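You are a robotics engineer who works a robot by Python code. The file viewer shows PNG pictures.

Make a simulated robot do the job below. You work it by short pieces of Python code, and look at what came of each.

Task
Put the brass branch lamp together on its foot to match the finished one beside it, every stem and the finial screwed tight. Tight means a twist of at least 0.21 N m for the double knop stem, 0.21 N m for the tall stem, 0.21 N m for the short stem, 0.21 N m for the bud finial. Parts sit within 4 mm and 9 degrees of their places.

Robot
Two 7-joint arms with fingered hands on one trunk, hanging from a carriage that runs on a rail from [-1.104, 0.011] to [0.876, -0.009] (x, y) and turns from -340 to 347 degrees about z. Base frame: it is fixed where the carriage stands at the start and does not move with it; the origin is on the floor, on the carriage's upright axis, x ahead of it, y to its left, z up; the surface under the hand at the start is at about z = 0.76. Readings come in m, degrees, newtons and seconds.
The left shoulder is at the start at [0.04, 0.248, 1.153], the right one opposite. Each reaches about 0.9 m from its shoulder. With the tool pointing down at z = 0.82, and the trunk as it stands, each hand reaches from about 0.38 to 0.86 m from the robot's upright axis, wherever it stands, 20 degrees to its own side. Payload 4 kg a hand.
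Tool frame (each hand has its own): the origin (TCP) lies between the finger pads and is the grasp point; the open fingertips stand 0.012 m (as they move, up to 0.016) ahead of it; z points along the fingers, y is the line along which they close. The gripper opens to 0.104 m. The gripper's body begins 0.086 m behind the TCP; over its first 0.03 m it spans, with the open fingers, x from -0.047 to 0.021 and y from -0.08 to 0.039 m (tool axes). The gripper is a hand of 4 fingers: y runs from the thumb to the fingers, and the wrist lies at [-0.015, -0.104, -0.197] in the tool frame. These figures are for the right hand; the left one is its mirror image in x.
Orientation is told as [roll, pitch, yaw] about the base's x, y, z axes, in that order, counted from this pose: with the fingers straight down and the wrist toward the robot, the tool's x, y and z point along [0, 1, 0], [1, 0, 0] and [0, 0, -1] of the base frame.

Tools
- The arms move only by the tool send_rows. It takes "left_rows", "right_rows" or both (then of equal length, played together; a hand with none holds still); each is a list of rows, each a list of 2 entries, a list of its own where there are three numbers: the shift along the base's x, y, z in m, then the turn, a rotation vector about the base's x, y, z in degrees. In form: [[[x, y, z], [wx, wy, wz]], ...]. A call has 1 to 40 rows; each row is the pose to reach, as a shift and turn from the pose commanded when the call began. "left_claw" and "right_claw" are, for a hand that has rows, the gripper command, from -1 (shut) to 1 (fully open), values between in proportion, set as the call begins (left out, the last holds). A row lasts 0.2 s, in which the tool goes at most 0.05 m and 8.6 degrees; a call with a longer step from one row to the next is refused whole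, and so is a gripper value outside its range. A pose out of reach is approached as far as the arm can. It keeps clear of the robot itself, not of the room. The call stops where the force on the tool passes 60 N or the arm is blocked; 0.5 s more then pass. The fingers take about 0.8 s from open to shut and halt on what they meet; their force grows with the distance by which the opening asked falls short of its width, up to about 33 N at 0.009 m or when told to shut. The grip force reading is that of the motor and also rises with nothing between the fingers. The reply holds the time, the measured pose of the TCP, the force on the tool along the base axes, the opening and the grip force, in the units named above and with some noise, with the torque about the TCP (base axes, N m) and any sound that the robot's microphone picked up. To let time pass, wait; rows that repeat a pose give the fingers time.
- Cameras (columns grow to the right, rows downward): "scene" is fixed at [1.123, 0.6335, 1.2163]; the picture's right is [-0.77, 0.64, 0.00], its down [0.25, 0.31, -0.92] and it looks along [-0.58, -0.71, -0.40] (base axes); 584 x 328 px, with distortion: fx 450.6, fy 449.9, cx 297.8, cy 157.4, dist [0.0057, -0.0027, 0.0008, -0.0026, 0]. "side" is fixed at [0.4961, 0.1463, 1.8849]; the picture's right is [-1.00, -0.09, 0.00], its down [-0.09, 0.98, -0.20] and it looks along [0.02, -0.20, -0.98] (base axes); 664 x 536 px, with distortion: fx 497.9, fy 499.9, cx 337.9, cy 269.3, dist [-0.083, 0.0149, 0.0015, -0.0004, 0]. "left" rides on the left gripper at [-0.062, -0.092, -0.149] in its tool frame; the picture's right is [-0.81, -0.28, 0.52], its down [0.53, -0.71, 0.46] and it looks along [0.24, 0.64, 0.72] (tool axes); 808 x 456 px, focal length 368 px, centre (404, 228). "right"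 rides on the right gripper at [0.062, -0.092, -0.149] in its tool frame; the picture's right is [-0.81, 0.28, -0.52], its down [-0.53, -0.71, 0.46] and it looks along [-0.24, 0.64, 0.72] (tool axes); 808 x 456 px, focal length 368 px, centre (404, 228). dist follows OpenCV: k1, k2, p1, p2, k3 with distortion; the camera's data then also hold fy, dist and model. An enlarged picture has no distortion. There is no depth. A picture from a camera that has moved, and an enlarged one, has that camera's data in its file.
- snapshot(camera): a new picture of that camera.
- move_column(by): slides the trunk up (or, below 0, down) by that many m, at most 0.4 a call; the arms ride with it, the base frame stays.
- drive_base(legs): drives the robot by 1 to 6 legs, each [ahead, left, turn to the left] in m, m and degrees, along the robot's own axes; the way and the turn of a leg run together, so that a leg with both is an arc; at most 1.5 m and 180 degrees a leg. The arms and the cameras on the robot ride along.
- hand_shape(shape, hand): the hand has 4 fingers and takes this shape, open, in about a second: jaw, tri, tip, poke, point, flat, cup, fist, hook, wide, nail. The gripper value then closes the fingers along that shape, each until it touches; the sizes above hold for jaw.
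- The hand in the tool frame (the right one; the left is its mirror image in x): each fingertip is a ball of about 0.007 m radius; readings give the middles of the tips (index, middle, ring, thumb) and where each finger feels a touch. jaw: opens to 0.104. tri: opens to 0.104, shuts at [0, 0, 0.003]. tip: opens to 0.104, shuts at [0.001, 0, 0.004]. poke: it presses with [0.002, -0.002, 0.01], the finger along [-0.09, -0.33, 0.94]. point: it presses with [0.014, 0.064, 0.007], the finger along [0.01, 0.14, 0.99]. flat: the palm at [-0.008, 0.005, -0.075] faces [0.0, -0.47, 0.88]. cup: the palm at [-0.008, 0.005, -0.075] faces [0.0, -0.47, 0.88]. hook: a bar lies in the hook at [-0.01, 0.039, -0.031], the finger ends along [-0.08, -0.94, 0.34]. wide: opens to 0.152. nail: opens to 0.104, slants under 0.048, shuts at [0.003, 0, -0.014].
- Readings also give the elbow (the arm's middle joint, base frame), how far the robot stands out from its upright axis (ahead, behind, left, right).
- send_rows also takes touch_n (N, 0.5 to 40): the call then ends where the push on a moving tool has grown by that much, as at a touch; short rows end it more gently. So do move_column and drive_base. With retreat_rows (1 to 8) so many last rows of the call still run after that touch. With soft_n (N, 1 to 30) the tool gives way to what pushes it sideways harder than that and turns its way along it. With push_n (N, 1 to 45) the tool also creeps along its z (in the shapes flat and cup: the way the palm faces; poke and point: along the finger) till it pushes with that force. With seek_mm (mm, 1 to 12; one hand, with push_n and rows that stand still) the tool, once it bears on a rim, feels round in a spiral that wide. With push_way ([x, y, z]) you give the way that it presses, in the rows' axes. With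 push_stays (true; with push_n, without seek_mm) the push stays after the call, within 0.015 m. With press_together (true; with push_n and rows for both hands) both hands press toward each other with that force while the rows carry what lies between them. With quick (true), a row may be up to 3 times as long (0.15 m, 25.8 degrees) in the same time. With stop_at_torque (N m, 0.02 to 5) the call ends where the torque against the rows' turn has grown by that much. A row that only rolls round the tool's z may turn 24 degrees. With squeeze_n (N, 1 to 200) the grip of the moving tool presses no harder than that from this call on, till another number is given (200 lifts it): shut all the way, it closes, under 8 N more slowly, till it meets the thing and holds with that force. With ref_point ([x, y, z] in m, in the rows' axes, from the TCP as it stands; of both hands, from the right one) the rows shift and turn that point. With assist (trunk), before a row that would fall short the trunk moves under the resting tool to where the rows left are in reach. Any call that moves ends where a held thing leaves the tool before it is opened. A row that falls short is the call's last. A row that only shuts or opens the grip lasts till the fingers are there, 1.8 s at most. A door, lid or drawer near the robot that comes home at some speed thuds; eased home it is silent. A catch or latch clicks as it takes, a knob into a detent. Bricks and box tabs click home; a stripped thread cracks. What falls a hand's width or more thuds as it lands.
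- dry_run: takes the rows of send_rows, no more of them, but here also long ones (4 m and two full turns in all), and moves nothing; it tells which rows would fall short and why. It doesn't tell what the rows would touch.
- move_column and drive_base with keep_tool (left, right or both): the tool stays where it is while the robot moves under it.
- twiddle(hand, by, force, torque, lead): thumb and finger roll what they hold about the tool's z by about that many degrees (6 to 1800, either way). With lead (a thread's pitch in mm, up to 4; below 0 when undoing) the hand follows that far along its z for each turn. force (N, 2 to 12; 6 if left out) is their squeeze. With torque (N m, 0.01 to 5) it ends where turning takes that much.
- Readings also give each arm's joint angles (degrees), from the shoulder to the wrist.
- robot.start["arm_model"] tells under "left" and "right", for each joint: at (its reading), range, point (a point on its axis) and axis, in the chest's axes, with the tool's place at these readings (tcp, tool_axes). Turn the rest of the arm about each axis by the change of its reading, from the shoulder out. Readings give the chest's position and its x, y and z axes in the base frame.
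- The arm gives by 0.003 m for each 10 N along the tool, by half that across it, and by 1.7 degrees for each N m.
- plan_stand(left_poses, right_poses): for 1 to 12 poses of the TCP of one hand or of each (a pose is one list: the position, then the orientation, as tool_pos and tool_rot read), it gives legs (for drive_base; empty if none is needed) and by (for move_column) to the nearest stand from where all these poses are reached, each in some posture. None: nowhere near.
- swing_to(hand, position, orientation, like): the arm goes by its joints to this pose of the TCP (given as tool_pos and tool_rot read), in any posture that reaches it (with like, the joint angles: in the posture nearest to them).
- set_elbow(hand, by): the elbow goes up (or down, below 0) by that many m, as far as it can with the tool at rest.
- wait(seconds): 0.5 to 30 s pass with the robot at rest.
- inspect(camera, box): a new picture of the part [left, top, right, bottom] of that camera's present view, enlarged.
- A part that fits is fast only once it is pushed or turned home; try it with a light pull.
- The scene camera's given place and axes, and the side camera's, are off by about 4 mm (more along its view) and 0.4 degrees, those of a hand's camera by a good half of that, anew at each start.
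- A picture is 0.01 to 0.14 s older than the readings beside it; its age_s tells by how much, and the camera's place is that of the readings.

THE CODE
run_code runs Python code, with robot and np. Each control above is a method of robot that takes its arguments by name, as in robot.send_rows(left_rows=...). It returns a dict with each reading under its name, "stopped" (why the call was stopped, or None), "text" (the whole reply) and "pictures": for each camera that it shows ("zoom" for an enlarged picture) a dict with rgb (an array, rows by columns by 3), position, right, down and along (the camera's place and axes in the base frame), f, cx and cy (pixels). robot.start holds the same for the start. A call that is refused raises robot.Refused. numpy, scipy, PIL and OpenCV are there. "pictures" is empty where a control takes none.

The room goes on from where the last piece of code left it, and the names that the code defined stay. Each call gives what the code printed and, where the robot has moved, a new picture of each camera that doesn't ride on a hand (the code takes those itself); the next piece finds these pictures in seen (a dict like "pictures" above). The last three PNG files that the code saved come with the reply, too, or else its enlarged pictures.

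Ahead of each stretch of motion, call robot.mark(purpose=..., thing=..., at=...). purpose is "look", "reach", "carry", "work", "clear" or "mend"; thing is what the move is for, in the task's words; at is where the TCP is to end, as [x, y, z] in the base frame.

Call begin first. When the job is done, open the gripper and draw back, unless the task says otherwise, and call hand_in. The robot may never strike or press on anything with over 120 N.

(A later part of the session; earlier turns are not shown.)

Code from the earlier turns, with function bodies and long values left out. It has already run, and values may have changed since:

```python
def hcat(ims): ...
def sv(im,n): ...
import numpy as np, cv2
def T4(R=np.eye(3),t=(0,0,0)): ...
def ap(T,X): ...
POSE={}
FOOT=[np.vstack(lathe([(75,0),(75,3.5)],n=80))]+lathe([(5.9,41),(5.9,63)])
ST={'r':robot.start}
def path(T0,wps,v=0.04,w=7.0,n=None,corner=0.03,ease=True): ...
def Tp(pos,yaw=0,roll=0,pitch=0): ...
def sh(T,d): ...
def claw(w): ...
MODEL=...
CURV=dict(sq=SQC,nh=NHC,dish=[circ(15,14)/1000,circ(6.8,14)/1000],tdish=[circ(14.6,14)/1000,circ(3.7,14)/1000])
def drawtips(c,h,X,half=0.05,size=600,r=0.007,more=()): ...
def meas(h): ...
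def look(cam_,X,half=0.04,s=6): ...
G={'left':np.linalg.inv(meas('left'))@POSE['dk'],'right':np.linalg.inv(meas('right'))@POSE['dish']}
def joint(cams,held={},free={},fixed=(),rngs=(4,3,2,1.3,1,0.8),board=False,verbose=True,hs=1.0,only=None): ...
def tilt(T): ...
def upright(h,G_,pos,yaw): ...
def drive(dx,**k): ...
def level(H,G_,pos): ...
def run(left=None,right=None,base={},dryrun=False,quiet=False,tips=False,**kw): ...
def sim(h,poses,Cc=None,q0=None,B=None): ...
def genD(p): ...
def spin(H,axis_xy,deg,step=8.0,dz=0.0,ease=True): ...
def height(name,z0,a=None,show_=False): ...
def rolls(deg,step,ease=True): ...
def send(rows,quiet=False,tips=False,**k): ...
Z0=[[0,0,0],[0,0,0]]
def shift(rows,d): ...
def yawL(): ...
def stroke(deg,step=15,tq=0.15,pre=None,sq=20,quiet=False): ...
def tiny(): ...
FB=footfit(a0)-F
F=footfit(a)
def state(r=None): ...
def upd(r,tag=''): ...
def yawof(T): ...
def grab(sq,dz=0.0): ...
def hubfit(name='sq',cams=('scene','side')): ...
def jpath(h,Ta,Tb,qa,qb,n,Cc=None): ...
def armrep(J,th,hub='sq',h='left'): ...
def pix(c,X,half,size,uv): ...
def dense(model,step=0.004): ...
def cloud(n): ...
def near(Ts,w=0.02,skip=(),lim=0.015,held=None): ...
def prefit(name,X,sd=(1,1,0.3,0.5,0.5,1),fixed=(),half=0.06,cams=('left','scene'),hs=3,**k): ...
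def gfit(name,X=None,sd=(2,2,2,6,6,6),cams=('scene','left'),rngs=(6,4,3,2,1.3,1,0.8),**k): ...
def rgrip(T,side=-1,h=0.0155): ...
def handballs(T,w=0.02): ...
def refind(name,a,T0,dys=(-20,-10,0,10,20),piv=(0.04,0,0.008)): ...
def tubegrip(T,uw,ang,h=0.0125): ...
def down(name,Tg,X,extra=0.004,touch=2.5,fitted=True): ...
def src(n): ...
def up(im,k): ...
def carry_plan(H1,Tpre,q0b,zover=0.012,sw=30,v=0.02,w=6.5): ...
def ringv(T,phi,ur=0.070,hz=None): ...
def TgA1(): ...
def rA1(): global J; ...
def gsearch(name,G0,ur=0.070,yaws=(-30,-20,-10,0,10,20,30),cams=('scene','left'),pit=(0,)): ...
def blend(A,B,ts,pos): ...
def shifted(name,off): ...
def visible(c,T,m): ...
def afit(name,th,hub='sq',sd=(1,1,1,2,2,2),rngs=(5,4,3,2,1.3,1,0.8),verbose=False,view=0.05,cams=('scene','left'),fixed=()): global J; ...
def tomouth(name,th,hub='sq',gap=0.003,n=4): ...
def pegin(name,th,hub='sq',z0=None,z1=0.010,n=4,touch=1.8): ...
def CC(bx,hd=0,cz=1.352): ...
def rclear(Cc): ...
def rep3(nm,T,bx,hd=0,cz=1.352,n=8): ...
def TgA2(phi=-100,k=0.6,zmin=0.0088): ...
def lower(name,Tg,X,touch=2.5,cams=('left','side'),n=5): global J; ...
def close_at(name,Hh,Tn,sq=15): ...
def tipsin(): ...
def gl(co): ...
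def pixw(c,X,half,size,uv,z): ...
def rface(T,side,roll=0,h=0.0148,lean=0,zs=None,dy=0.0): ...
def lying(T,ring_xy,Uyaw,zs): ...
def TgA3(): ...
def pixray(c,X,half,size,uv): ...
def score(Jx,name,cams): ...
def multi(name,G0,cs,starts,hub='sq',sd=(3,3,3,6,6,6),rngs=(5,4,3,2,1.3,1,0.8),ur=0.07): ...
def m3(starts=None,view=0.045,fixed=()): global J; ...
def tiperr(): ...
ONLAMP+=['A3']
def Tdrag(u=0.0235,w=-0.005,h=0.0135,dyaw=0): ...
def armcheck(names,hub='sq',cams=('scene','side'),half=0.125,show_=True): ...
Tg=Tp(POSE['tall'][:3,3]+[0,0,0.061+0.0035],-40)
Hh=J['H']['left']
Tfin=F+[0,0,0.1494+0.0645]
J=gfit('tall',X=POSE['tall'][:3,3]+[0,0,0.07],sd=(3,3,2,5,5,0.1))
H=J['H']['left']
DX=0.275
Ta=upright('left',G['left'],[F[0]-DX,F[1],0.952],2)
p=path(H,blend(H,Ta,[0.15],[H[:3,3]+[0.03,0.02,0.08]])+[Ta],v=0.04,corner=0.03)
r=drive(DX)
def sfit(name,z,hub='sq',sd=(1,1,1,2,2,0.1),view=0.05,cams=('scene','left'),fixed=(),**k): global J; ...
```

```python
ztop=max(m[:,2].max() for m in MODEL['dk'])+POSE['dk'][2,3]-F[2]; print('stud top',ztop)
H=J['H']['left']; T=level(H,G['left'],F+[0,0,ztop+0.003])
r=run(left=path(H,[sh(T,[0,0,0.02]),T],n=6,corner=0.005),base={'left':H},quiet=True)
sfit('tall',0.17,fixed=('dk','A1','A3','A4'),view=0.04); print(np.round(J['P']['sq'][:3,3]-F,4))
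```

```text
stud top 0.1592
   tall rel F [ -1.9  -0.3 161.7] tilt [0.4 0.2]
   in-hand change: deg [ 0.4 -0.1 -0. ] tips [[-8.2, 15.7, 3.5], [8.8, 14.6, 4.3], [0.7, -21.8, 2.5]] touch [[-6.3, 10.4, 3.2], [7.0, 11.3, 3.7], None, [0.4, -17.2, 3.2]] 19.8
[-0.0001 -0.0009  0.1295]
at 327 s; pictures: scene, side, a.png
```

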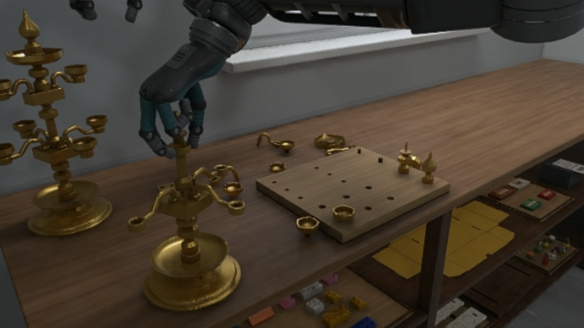

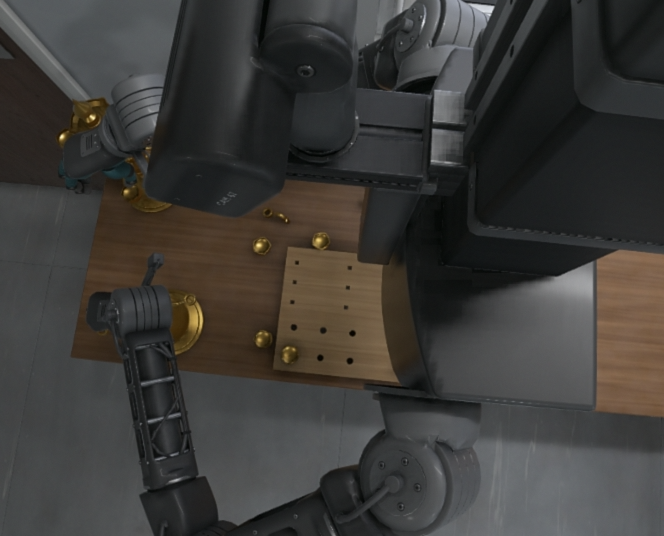

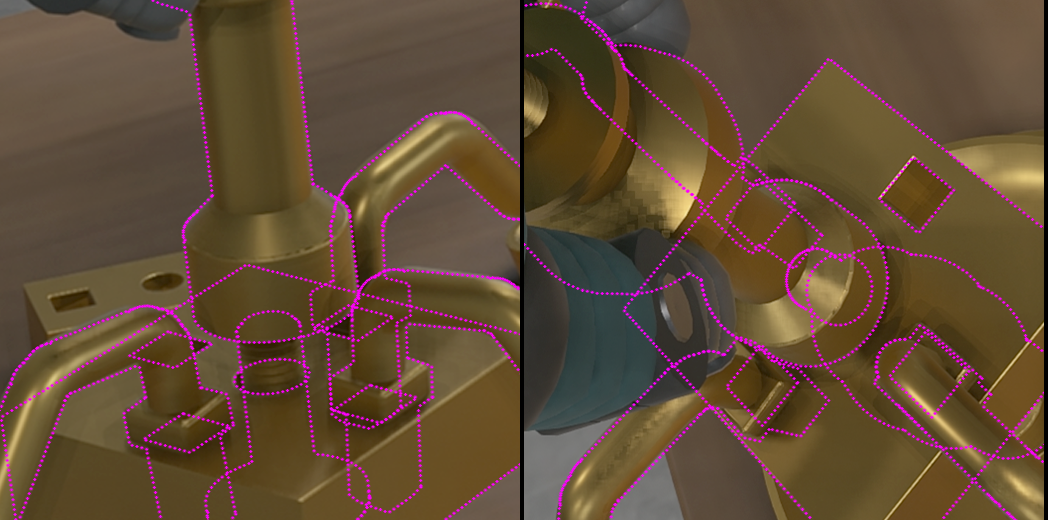

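```python
H=J['H']['left']; T0_=level(H,G['left'],F+[0,-0.0003,0.1612]); T1_=sh(T0_,[0,0,-0.0085])
r=run(left=[T0_]+path(T0_,[T1_],n=6,ease=False),base={'left':H},touch_n=4)
sfit('tall',0.17,fixed=('dk','A1','A3','A4'),view=0.04)
```

```text
left rows 7 err mm [-0.7 -2.   3.8] deg [ 0.1  0.1 -0.1]
t=328.8 STOP: stopped in row 7 (left hand): the force on the tool changed by as much as was asked; the commanded pose now lies on the row's line, as far along as th {'left joints allow a turn': [220.0, -110.0], 'stands out': [0.591, 0.094, 0.485, 0.38], 'chest position': [0.3622, -0.0034, 1.3522], 'stops so far': 2}
  left tool_pos=[0.8876,0.0754,0.9794] tool_rot=[-0.7,0.7,1.6] force=[-0.3,0.4,-2.1] torque=[-0.01,-0.04,0.0] width=0.0196 finger_force=19.5 joint angles=[56.5,36.5,-80.0,108.4,26.5,-77.6,76.6] elbow=[0.6415,0.412,1.2049]
   tall rel F [ -0.1   0.4 154.7] tilt [ 0.1 -0.1]
   in-hand change: deg [ 0.  -0.2  0. ] tips [[-8.2, 15.7, 3.5], [8.8, 16.2, 4.0], [1.4, -21.7, 1.9]] touch [[-5.7, 10.6, 4.1], [7.1, 12.3, 4.1], None, [0.9, -16.8, 1.8]] 19.5
at 329 s; pictures: scene, side, a.png
```

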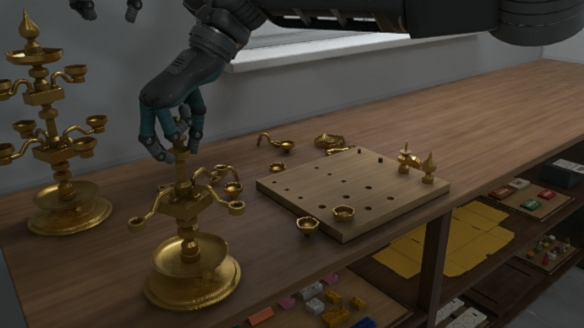

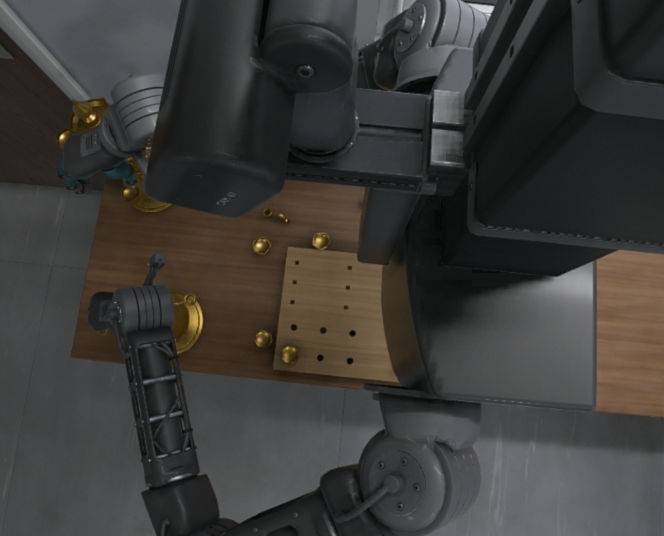

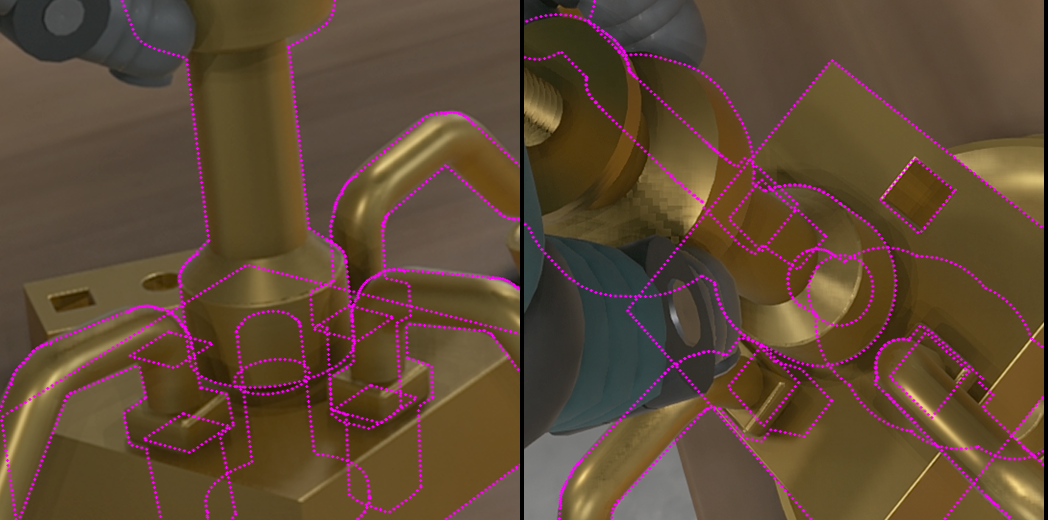

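```python
H=J['H']['left']; ax=J['W']['left'][:2,3]*0.5+F[:2]*0.5
p=spin(H,ax,-177,step=8.4); print(len(p))
if run(left=p,base={'left':H},dryrun=True):
    robot.mark(purpose='work',thing='tall stem (screw it on)',at=(H[:3,3]-[0,0,0.005]).round(3).tolist())
    r=run(left=p,base={'left':H},push_n=3); state()
    sfit('tall',0.19,fixed=('dk','A1','A3','A4'),view=0.06)
```

```text
24
24 rows: every row is in reach
   left rows 24 err mm [-1.4 -0.3  1.5] deg [ 0.   0.1 -0.3]
t=334.1  {'left joints allow a turn': [50.0, -230.0], 'stands out': [0.689, 0.094, 0.357, 0.38], 'chest position': [0.3623, -0.0033, 1.3522], 'stops so far': 2}
  left tool_pos=[0.8821,0.0777,0.9788] tool_rot=[-0.6,0.5,-175.6] force=[0.4,2.2,-0.8] torque=[-0.03,0.04,0.05] width=0.0194 finger_force=20.1 joint angles=[70.5,11.5,-84.1,52.9,99.9,-105.6,-131.9] elbow=[0.7121,0.2788,1.2456]
  t=334.1 yaw -175.6 F [ 0.4  2.2 -0.8] T [-0.03, 0.04, 0.05] Taxis 0.05 grip 20.1 ctr [ 0.4 -1.9 19.5] tips [[-8.2, 15.7], [8.6, 15.9], [0.3, -21.4]] pos [ -3.9   0.1 218.8]  []
   tall rel F [ -0.2   0.2 154.1] tilt [-0.1 -0.3]
   in-hand change: deg [ 0.3 -0.3 -0. ] tips [[-8.2, 15.7, 3.5], [8.6, 15.9, 3.9], [0.3, -21.4, 2.8]] touch [[-6.2, 10.8, 4.4], [7.3, 10.6, 3.7], None, [0.1, -16.8, 2.6]] 20.1
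at 334 s; pictures: scene, side, a.png
```

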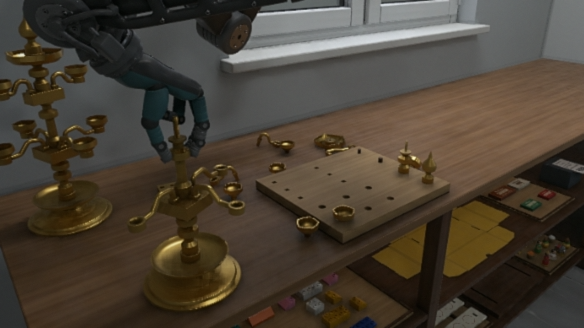

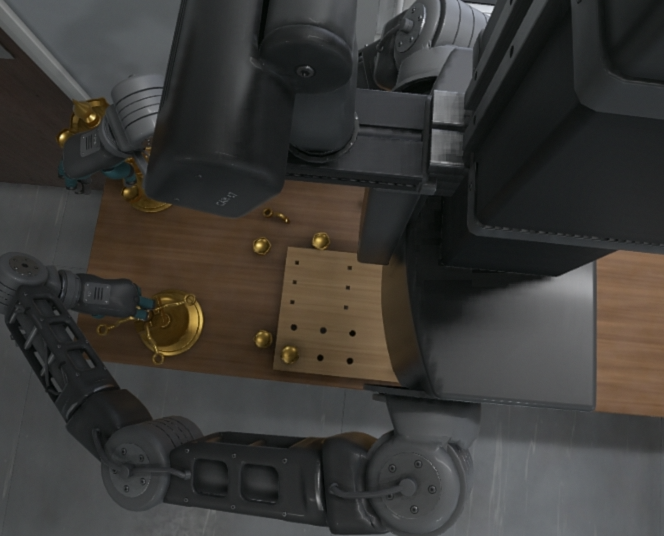

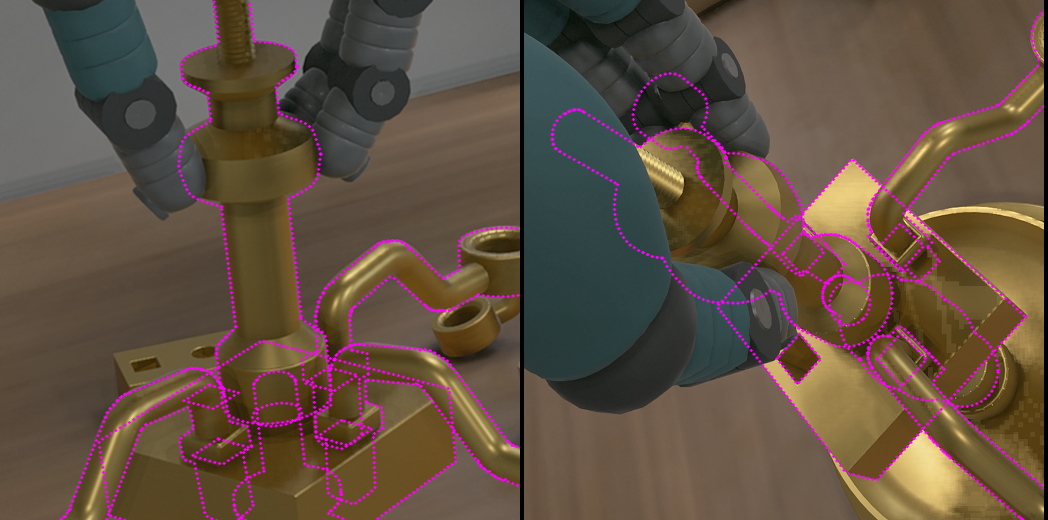

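```python
d=np.r_[F[:2]-J['H']['left'][:2,3],0]; print(d, J['H']['left'][2,3]-J['W']['left'][2,3])
def back(deg,w=0.046,dz=0.0,d=(0,0,0)):
    dd=np.array(d,float)+[0,0,dz]
    rows=[Z0]+shift([Z0]+rolls(deg,21),dd.tolist())
    r=send(rows,quiet=True,left_claw=claw(w)); print('  back t=%.1f'%r['clock'],'yaw',yawL(),'pos',np.round((meas('left')[:3,3]-F)*1000,1),r['left_joint angles'],r['stopped']); return r
back(180,dz=-0.0005,d=d*0.8); height('tall',0.154)
r,dg=stroke(180); z=height('tall',0.1533); state()
```

```text
[0.0028 0.0001 0.    ] 0.06381400433906759
  back t=337.8 yaw 4.5 pos [ -2.9   0.3 218.1] [40.9, 32.0, -63.0, 108.8, 17.4, -83.8, 68.2] None
   tall height 153.91  dx -0.24
  stroke 180 t=342.1 F [-1.6, 1.6, 0.2] T [-0.02, 0.06, -0.01] grip 13.7 pos [ -0.8  -0.6 217.4] None []
   tall height 153.37  dx -0.22
  t=342.1 yaw -175.5 F [-1.6  1.6  0.2] T [-0.02, 0.06, -0.01] Taxis -0.01 grip 13.7 ctr [-0.3  0.4 19.4] tips [[-9.0, 17.7], [9.3, 17.2], [-1.2, -19.0]] pos [ -0.8  -0.6 217.4]  []
at 342 s; pictures: scene, side, 1418_zoom.png, 1419_zoom.png, 1420_zoom.png
```

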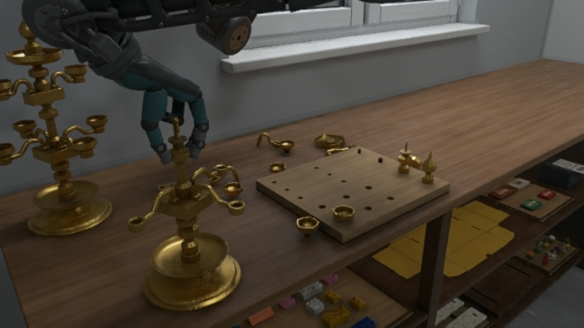

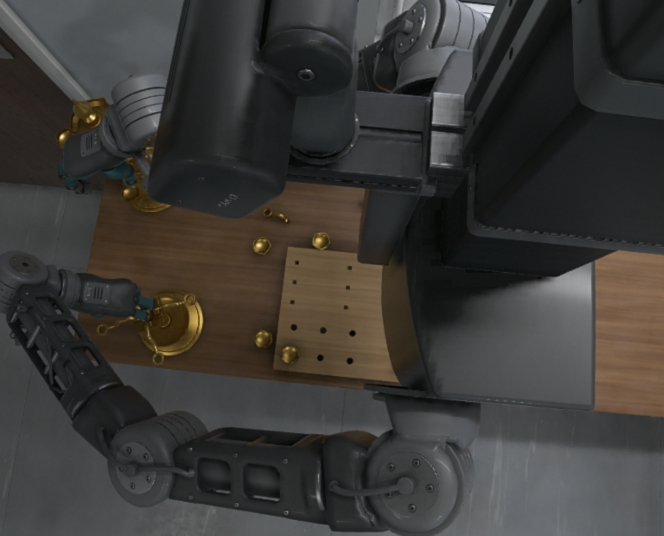

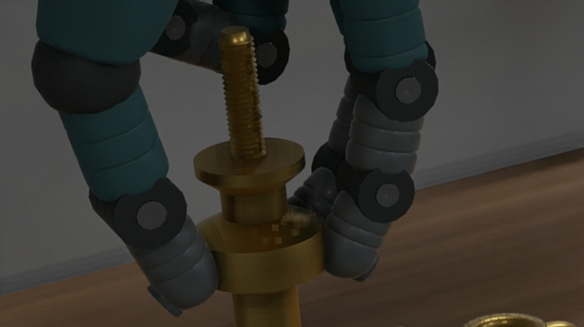

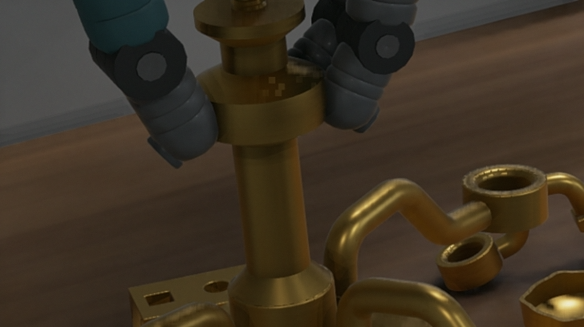

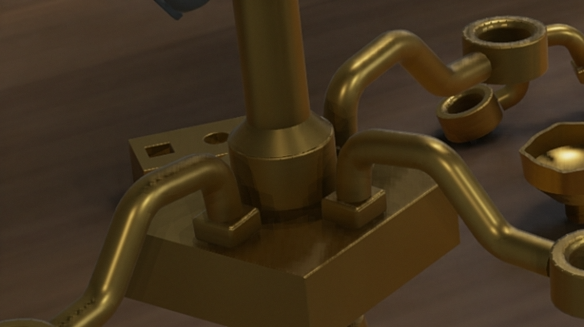

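```python
z=0.15337
for i in range(4):
    back(180,dz=-0.0007,w=0.044); r,dg=stroke(180); z=height('tall',z-0.0007)
    if r['stopped'] or z<0.1506: break
state(); tiny()
```

```text
back t=345.8 yaw 4.6 pos [ -2.   -1.3 216.8] [34.0, 27.9, -55.1, 108.4, 12.3, -85.7, 61.8] None
  stroke 180 t=349.7 F [1.0, 1.8, 0.4] T [0.0, 0.01, 0.03] grip 19.9 pos [ -2.4   0.7 215.8] None []
   tall height 153.12  dx -0.21
  back t=353.5 yaw 4.5 pos [ -0.7  -0.6 216.4] [34.6, 28.5, -55.7, 108.5, 12.8, -85.5, 62.3] None
  stroke 180 t=357.3 F [-0.3, 3.2, -0.1] T [-0.01, 0.01, 0.02] grip 19.9 pos [ -2.6  -1.2 216.2] None []
   tall height 152.26  dx -0.17
  back t=361.0 yaw 4.7 pos [ -3.6  -0.6 215.3] [34.6, 28.9, -56.0, 108.7, 13.0, -85.2, 62.8] None
  stroke 180 t=365.1 F [2.9, -0.3, 1.8] T [0.02, 0.03, 0.02] grip 15.1 pos [ -2.   -2.1 215.9] None []
   tall height 152.00  dx -0.24
  back t=368.6 yaw 4.7 pos [ -2.3   0.1 214.3] [32.5, 27.7, -53.8, 108.6, 11.4, -85.4, 61.1] None
  stroke 180 t=372.6 F [2.7, 1.6, 0.3] T [0.0, -0.02, 0.04] grip 19.3 pos [ -2.3  -0.6 214.9] None []
   tall height 151.54  dx -0.25
  t=372.6 yaw -175.6 F [2.7 1.6 0.3] T [0.0, -0.02, 0.04] Taxis 0.04 grip 19.3 ctr [ 1.5 -0.  19.4] tips [[-8.0, 16.9], [9.2, 17.8], [-0.1, -19.4]] pos [ -2.3  -0.6 214.9]  []
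at 373 s; pictures: scene, side, t.png
```

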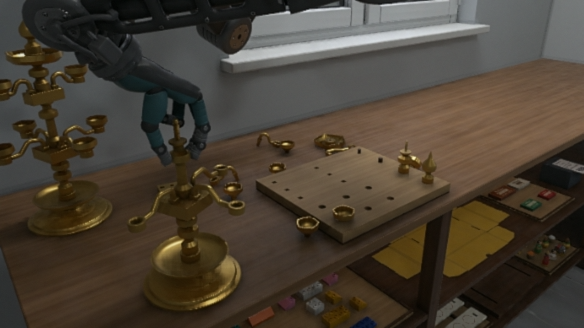

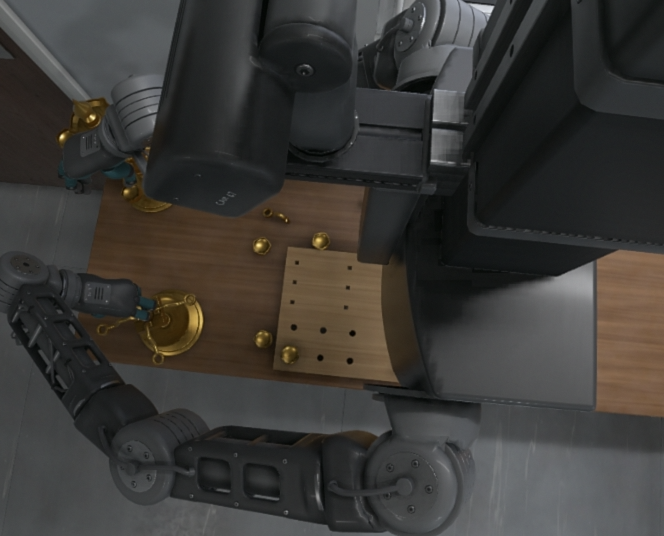

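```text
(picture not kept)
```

```python
z=0.15154
for i in range(3):
    back(180,dz=-0.0004,w=0.043); r,dg=stroke(180,step=15 if z>0.1504 else 10); z=height('tall',z-0.0005)
    if r['stopped'] or z<0.1499: break
state(); T2,cs=hubfit('sq',cams=('scene',))
a=look('scene',F+[0,0,0.155],0.03); sv(drawtips(a,None,F+[0,0,0.155],0.025,size=700),'a.png')
```

```text
back t=376.3 yaw 4.5 pos [ -2.3  -1.1 215.3] [33.7, 28.0, -54.8, 108.3, 12.5, -85.6, 61.6] None
  stroke 180 t=380.1 F [0.0, 1.3, 0.6] T [-0.04, 0.04, 0.0] grip 20.4 pos [ -1.8  -0.4 213.8] None []
   tall height 149.39  dx -0.22
  t=380.1 yaw -175.2 F [0.  1.3 0.6] T [-0.04, 0.04, 0.0] Taxis -0.00 grip 20.4 ctr [ 2.1  0.1 20. ] tips [[-9.5, 16.5], [10.1, 18.5], [0.1, -19.8]] pos [ -1.8  -0.4 213.8]  []
  fit ['360/501 med 0.54'] sd [0.49 1.09 0.65 0.22 0.25 0.32]
  hub rel F [ -0.1  -0.8 129.7] yaw 24.7 tilt [0.2 0.6]
at 380 s; pictures: scene, side, a.png
```

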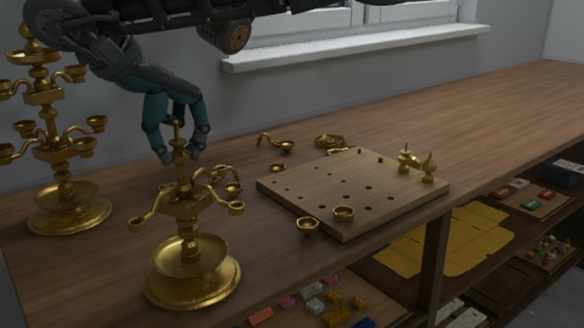

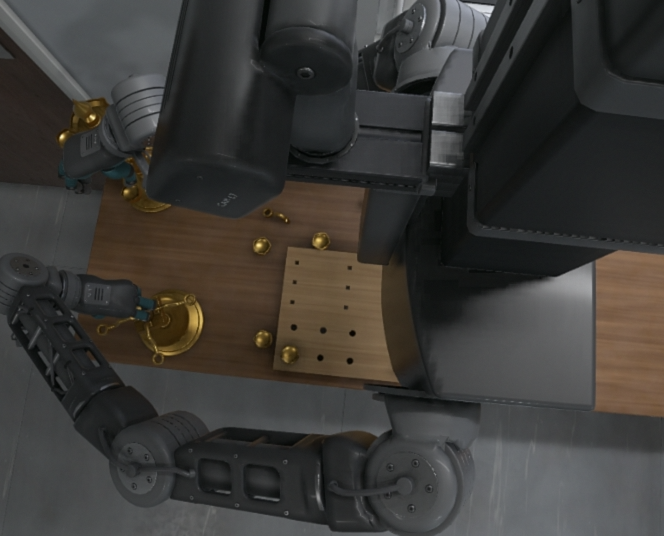

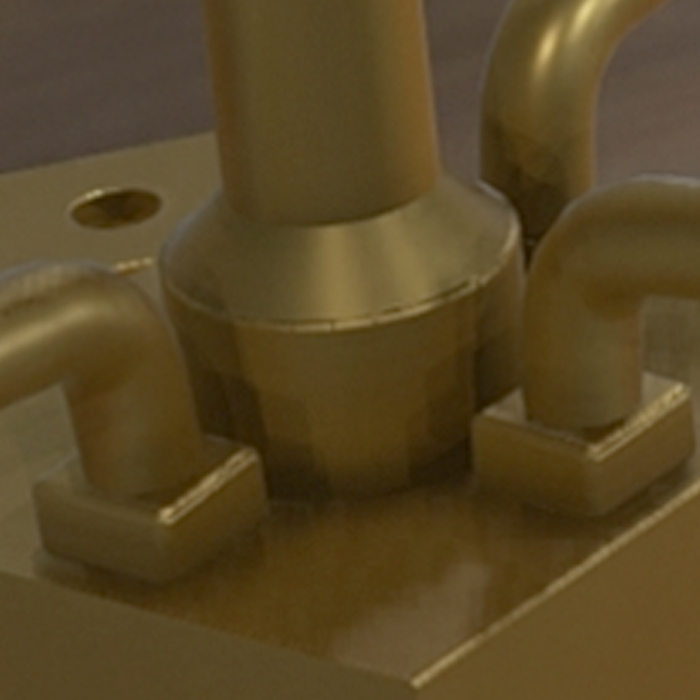

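```python
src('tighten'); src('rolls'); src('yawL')
POSE['tall']=T4(t=F+[0,0,0.1494]); ONLAMP+=['tall']
def handfit(names,z,half=0.08,cams=('scene','left'),free={},view=0.06,hs=3):
    global J
    X=F+[0,0,z]; cs={c:look(c,X,half,s={'left':3}.get(c,6)) for c in cams}
    J=joint(cs,fixed=names,free=free,hs=hs,rngs=(5,3,2,1.3,1),verbose=False)
    sv(hcat([drawtips(J['C'][c],'left',X,view,size=520,more=[(MODEL[n],J['P'].get(n,POSE[n]),CURV.get(n,())) for n in list(names)+list(free)]) for c in cs]),'a.png')
    H=J['H']['left']; print('  hand rel F',np.round((H[:3,3]-F)*1000,1),'axis in tool',np.round(ap(np.linalg.inv(H),np.r_[F[:2],H[2,3]-0.0035])*1000,1)); return H
H=handfit(('tall','A1','A3','A4'),0.19,free={'sq':(1,1,0.3,0.3,0.3,2)})
Tn=Tp(F+[0,0,0.1494+0.0645],-60); Tn=sh(Tn,0.0035*Tn[:3,0]+0.0005*Tn[:3,1]); dd=Tn[:3,3]-H[:3,3]; print(dd)
r=back(-60-yawL(),w=0.044,d=dd)
H=handfit(('tall','A1','A3','A4'),0.19,free={'sq':(1,1,0.3,0.3,0.3,2)})
```

```text
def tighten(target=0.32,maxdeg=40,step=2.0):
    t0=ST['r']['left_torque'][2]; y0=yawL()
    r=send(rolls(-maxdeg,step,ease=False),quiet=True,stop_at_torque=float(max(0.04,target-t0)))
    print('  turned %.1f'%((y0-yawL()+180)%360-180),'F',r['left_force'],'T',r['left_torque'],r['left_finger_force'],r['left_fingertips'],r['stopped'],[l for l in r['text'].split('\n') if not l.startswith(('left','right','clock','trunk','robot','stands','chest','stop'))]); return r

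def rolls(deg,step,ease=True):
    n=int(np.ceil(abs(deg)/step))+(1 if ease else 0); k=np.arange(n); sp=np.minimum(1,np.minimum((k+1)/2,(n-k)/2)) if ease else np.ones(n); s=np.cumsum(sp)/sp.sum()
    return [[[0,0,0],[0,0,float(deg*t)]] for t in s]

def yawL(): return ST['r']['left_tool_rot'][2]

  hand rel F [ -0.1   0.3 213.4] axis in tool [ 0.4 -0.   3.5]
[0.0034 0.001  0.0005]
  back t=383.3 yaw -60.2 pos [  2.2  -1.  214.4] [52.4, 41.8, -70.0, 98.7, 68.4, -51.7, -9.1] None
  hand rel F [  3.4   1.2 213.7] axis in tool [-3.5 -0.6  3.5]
at 383 s; pictures: scene, side, a.png
```

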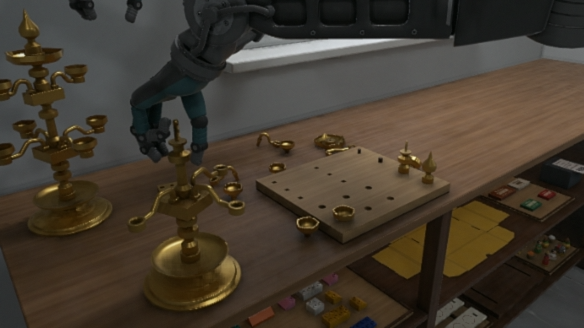

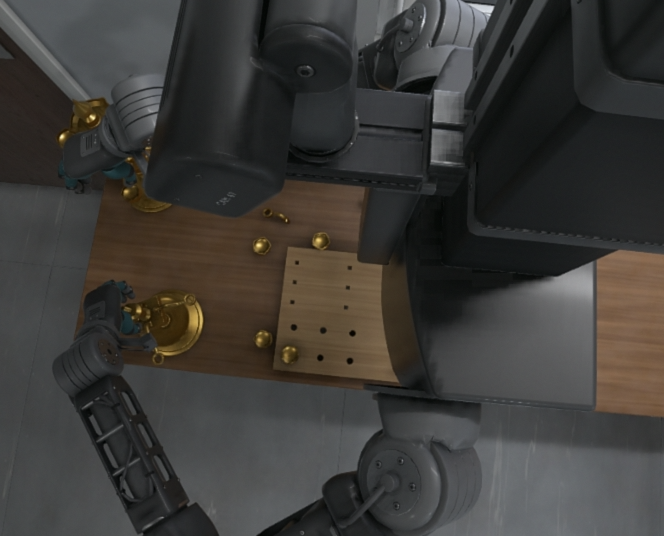

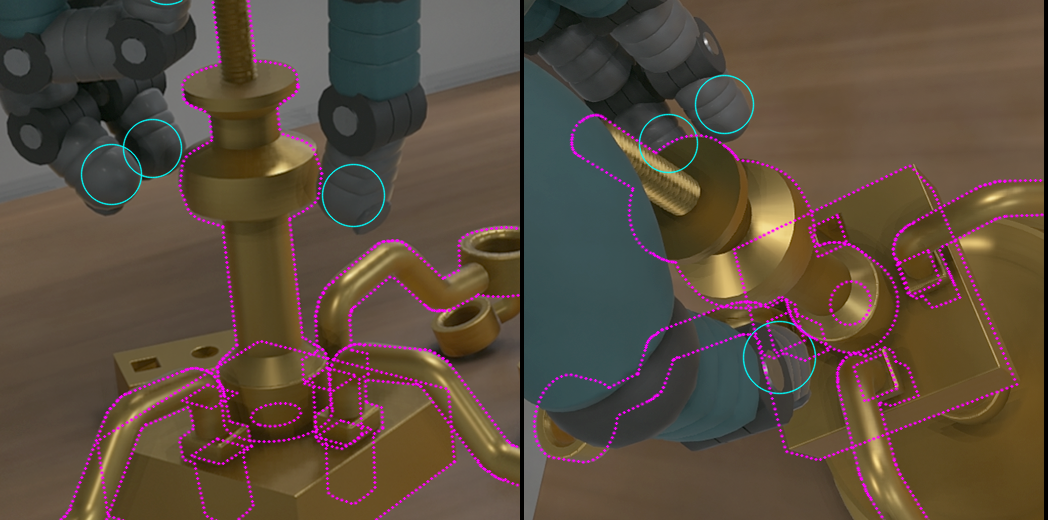

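```python
robot.mark(purpose='work',thing='tall stem (tighten it)',at=H[:3,3].round(3).tolist())
r=send([Z0]*4,quiet=True,left_claw=-1,squeeze_n=200); state()
HT={'H':H}
def turn(deg,step=4.0,hold=2,**k):
    H=HT['H']; y0=yawL(); p=spin(H,F[:2],-deg,step=step,ease=False); p=p+[p[-1]]*hold
    r=run(left=p,base={'left':H},quiet=True,**k); d=(y0-yawL()+180)%360-180
    HT['H']=p[-1] if not r['stopped'] else spin(H,F[:2],-d,step=400,ease=False)[-1]
    return state()
turn(60,step=4.0,hold=0,stop_at_torque=0.1)
T2,cs=hubfit('sq',cams=('scene',)); tiny()
```

```text
t=385.2 yaw -60.2 F [0.34 1.12 0.24] T [-0.03, 0.04, -0.07] Taxis -0.07 grip 33.4 ctr [-5.   0.1 19.2] tips [[-11.9, 18.0], [11.4, 10.0], [1.5, -18.0]] pos [  3.    1.2 213.8]  []
  t=389.6 yaw -113.0 F [ 3.  -0.6  0.4] T [-0.03, 0.05, 0.05] Taxis 0.05 grip 33.2 ctr [-6.8  0.6 18.8] tips [[-7.8, 19.4], [10.1, 8.9], [0.0, -17.0]] pos [  5.4  -2.9 215.2] stopped in row 14 (left hand): the torque grew by the amount asked; th []
  fit ['339/502 med 0.62'] sd [0.54 1.21 0.72 0.24 0.28 0.34]
  hub rel F [  0.6  -1.5 129.5] yaw 23.4 tilt [-1.6  1.5]
at 390 s; pictures: scene, side, t.png
```

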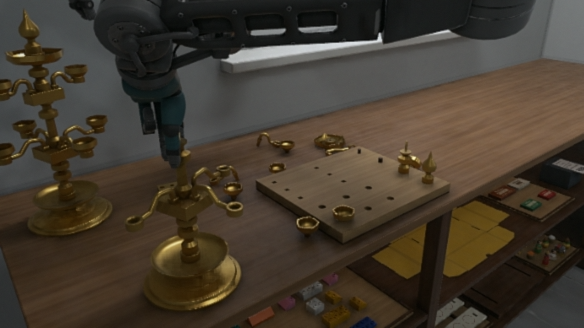

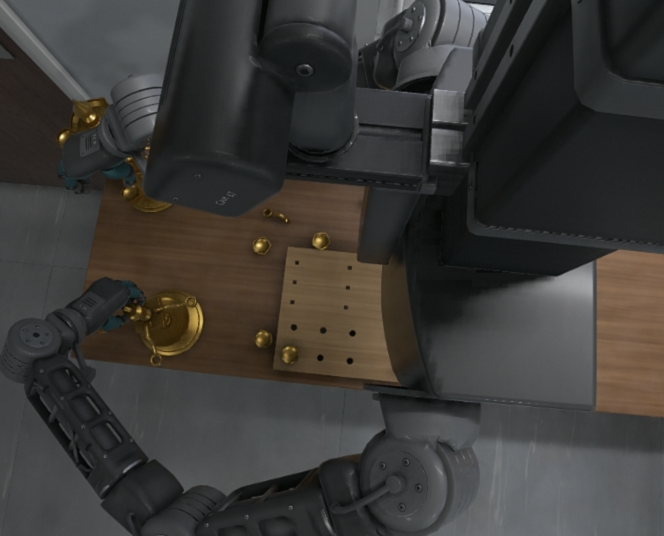

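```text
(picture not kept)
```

```python
H=handfit((),0.17,half=0.1,free={'sq':(2,2,0.5,1,1,3),'tall':(2,2,1,2,2,0.1),'dish':(2,2,0.2,0.5,0.5,0.1),'A4':(2,2,1,2,2,3),'A1':(2,2,1,2,2,3),'A3':(2,2,1,2,2,3)},view=0.08)
for n in J['P']: print(n,np.round((J['P'][n][:3,3]-F)*1000,1),tilt(J['P'][n]),round(yawof(J['P'][n]),1))
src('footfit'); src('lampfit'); print(ST['r']['text'])
```

```text
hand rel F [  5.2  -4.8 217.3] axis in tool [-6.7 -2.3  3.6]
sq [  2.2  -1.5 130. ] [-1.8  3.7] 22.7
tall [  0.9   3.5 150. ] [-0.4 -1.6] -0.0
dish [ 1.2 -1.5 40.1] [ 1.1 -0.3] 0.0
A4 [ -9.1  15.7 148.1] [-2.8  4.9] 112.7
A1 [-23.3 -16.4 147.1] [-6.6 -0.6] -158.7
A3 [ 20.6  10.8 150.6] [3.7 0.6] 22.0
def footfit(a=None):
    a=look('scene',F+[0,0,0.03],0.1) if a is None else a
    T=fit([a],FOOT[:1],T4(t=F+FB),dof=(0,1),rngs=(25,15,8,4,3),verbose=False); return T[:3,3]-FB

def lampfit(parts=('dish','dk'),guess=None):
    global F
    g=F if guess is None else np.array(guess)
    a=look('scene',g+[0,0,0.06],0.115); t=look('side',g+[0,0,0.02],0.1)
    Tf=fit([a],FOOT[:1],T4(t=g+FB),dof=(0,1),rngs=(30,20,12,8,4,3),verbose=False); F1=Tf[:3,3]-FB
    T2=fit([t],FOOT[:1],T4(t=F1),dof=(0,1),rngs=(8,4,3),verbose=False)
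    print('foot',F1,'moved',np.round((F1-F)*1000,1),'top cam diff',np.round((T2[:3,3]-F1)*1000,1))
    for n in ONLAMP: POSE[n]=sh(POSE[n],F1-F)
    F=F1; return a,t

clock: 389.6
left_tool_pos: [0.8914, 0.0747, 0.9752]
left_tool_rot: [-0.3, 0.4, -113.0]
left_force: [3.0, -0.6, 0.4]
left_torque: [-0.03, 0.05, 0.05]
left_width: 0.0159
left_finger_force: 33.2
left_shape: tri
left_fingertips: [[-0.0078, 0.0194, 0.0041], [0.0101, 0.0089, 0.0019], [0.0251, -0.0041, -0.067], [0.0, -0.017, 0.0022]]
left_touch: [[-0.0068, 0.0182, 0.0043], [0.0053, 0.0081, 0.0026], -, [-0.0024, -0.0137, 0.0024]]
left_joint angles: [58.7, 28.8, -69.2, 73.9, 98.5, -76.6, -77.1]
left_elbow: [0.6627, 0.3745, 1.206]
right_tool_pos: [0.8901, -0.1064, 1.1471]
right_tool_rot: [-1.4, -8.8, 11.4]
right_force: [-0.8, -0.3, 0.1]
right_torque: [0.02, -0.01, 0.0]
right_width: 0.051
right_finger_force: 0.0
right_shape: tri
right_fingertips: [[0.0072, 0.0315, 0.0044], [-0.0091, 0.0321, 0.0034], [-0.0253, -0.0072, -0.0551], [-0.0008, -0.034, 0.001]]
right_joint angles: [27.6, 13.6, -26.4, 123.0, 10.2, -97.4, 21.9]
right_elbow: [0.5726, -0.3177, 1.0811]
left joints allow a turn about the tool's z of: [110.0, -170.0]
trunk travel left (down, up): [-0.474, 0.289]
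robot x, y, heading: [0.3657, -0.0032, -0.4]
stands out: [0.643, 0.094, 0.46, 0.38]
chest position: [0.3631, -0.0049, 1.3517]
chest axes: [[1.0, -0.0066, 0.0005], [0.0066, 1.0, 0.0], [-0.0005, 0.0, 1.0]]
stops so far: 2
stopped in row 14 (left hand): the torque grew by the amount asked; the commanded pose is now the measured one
at 393 s; pictures: a.png
```

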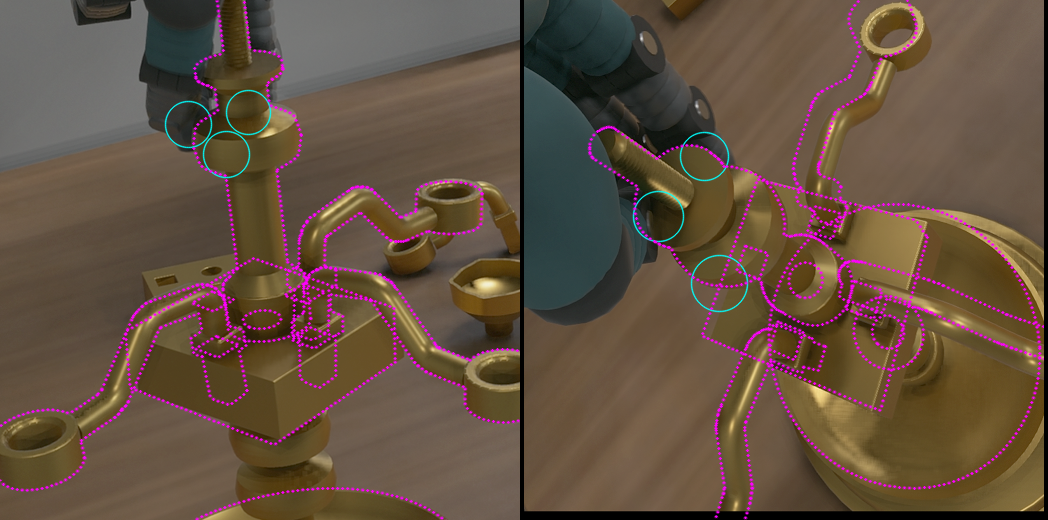

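```python
r=upd(robot.wait(seconds=0.5)); state()
X=F+[0,0,0.12]; a=look('scene',X,0.15); l=look('left',F+[0,0,0.15],0.11,s=2)
sv(hcat([drawtips(a,'left',X,0.14,size=900,more=[(MODEL[n],POSE[n],CURV.get(n,())) for n in ('sq','tall','dish','dk')]+[(FOOT[:1],T4(t=F+FB),())]),drawtips(l,'left',F+[0,0,0.15],0.1,size=900,more=[(MODEL[n],POSE[n],CURV.get(n,())) for n in ('sq','tall','dish','A1','A3','A4')])]),'a.png')
```

```text
t=393.9 yaw -113.3 F [ -0.05 -10.15   1.86] T [-0.11, 0.24, 0.03] Taxis 0.02 grip 33.1 ctr [ -7.9 -16.   29.1] tips [[-10.4, 13.0], [8.9, 7.8], [12.4, 4.9]] pos [  2.5  -9.6 216. ]  []
at 395 s; pictures: scene, side, a.png
```

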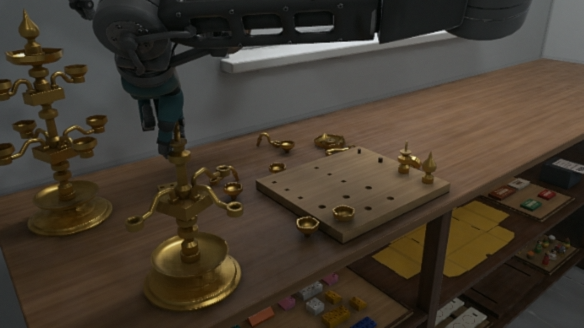

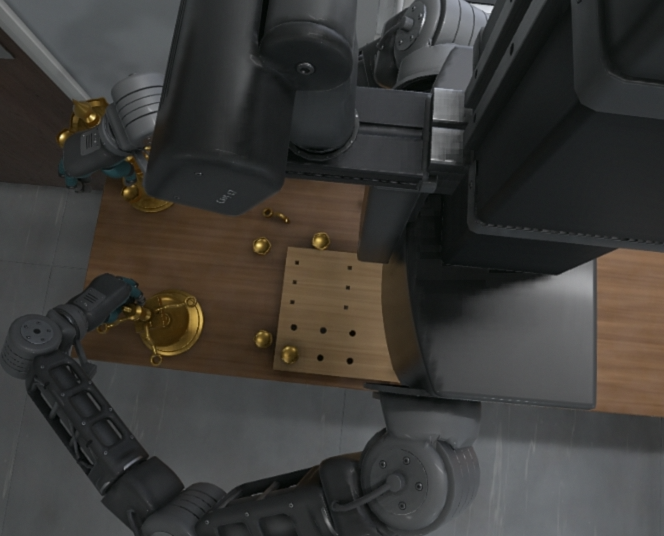

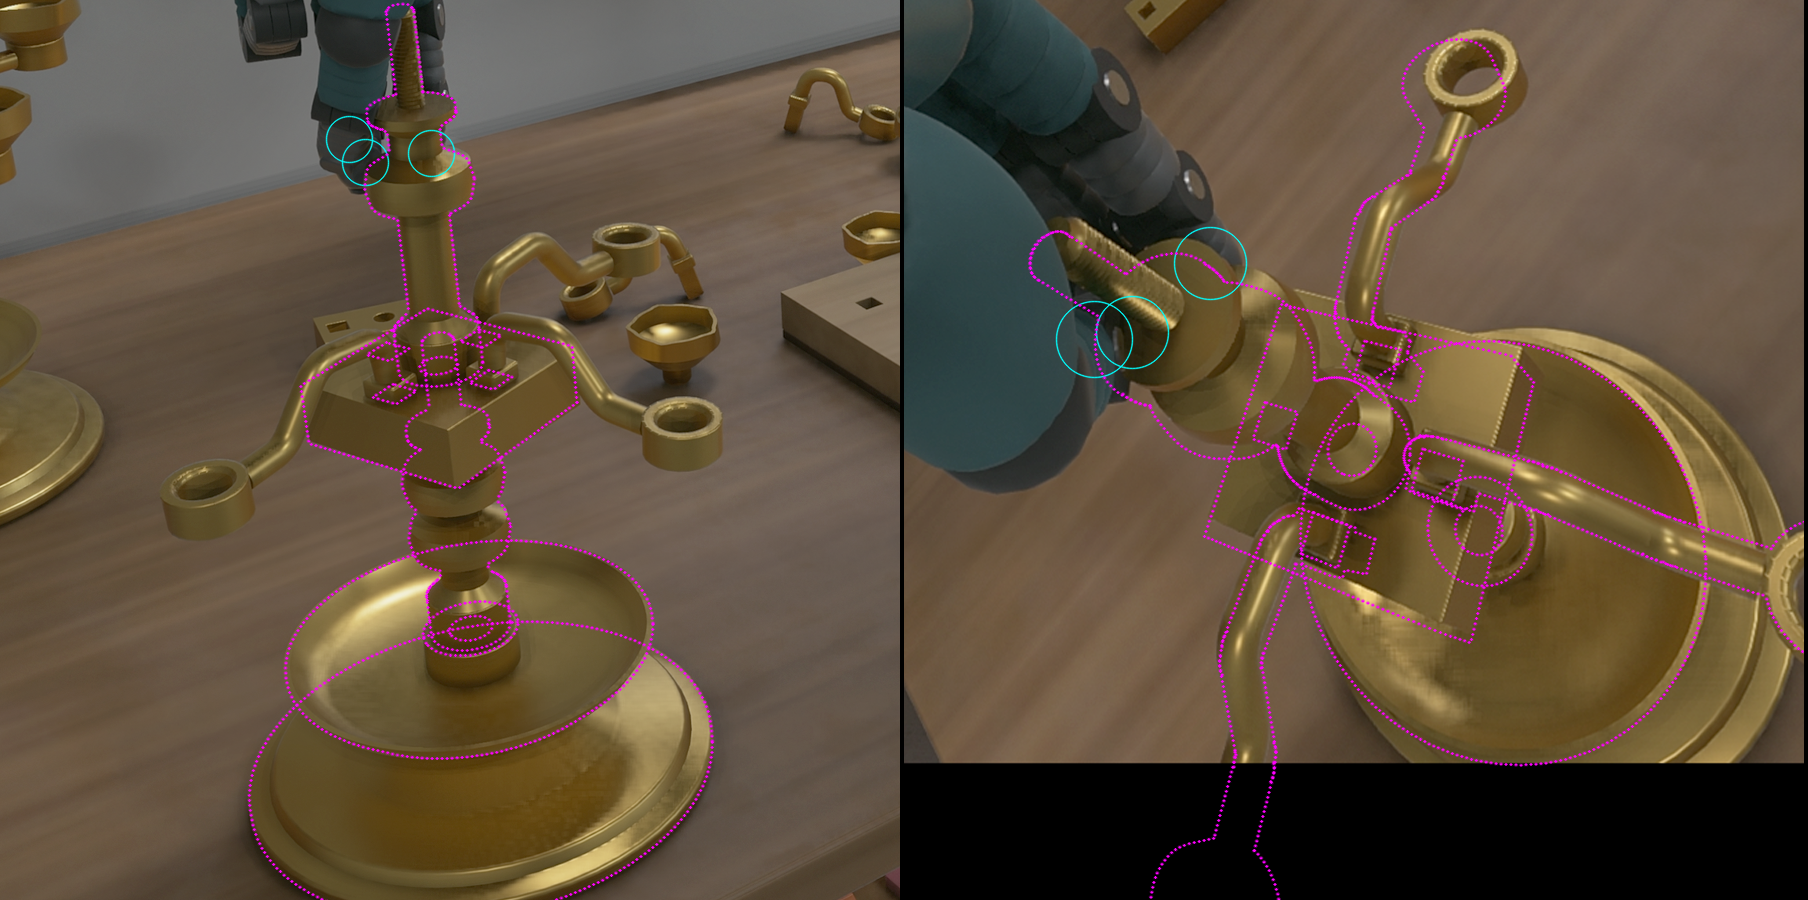

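```python
H=meas('left'); ex_,ey_=H[:3,0].copy(),H[:3,1].copy(); ex_[2]=ey_[2]=0
robot.mark(purpose='mend',thing='tall stem (thumb slipped past the knop)',at=(H[:3,3]+0.016*ex_+0.005*ey_).round(3).tolist())
rows=[[(ex_*a_+ey_*b_).tolist(),[0,0,0]] for a_,b_ in ((0.004,0.008),(0.010,0.0105),(0.016,0.011),(0.016,0.011))]
r=send(rows,tips=True,left_claw=-1,squeeze_n=4)
H=handfit((),0.17,half=0.1,free={'sq':(2,2,0.5,1,1,3),'tall':(2,2,1,2,2,0.1),'dish':(2,2,0.2,0.5,0.5,0.1),'A4':(2,2,1,2,2,3),'A1':(2,2,1,2,2,3),'A3':(2,2,1,2,2,3)},view=0.08)
for n in J['P']: print(n,np.round((J['P'][n][:3,3]-F)*1000,1),tilt(J['P'][n]),round(yawof(J['P'][n]),1))
```

```text
t=396.6  {'left joints allow a turn': [100.0, -170.0], 'stands out': [0.65, 0.094, 0.442, 0.381], 'chest position': [0.3628, -0.003, 1.3527], 'stops so far': 2}
  left tool_pos=[0.898,0.058,0.9735] tool_rot=[-0.2,0.4,-113.1] force=[0.1,-2.7,0.5] torque=[0.0,0.0,0.05] width=0.0002 finger_force=5.1 shape=tri fingertips=[[-0.0092,0.0041,0.0034],[0.0093,0.0068,0.0052],[0.0251,-0.0041,-0.067],[0.0025,-0.0014,-0.0001]] touch=[[-0.0091,0.0014,0.0022],None,None,None] joint angles=[59.5,25.5,-69.4,70.7,98.0,-76.8,-77.1] elbow=[0.6729,0.3554,1.2077]
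  hand rel F [ 14.6 -18.6 213.3] axis in tool [-20.7 -11.3   3.7]
sq [ -0.6  -1.2 129.3] [0.3 0.7] 22.2
tall [ -0.4   0.  149.2] [ 0.1 -0.3] 0.0
dish [ 1.3 -1.5 40.1] [ 1.2 -0.3] 0.0
A4 [ -8.1  18.6 149.6] [-2.   4.6] 112.3
A1 [-20.6  -9.3 149.3] [-4.7 -1.8] -157.7
A3 [ 19.    7.  149.5] [4.8 1.4] 21.9
at 398 s; pictures: scene, side, a.png
```

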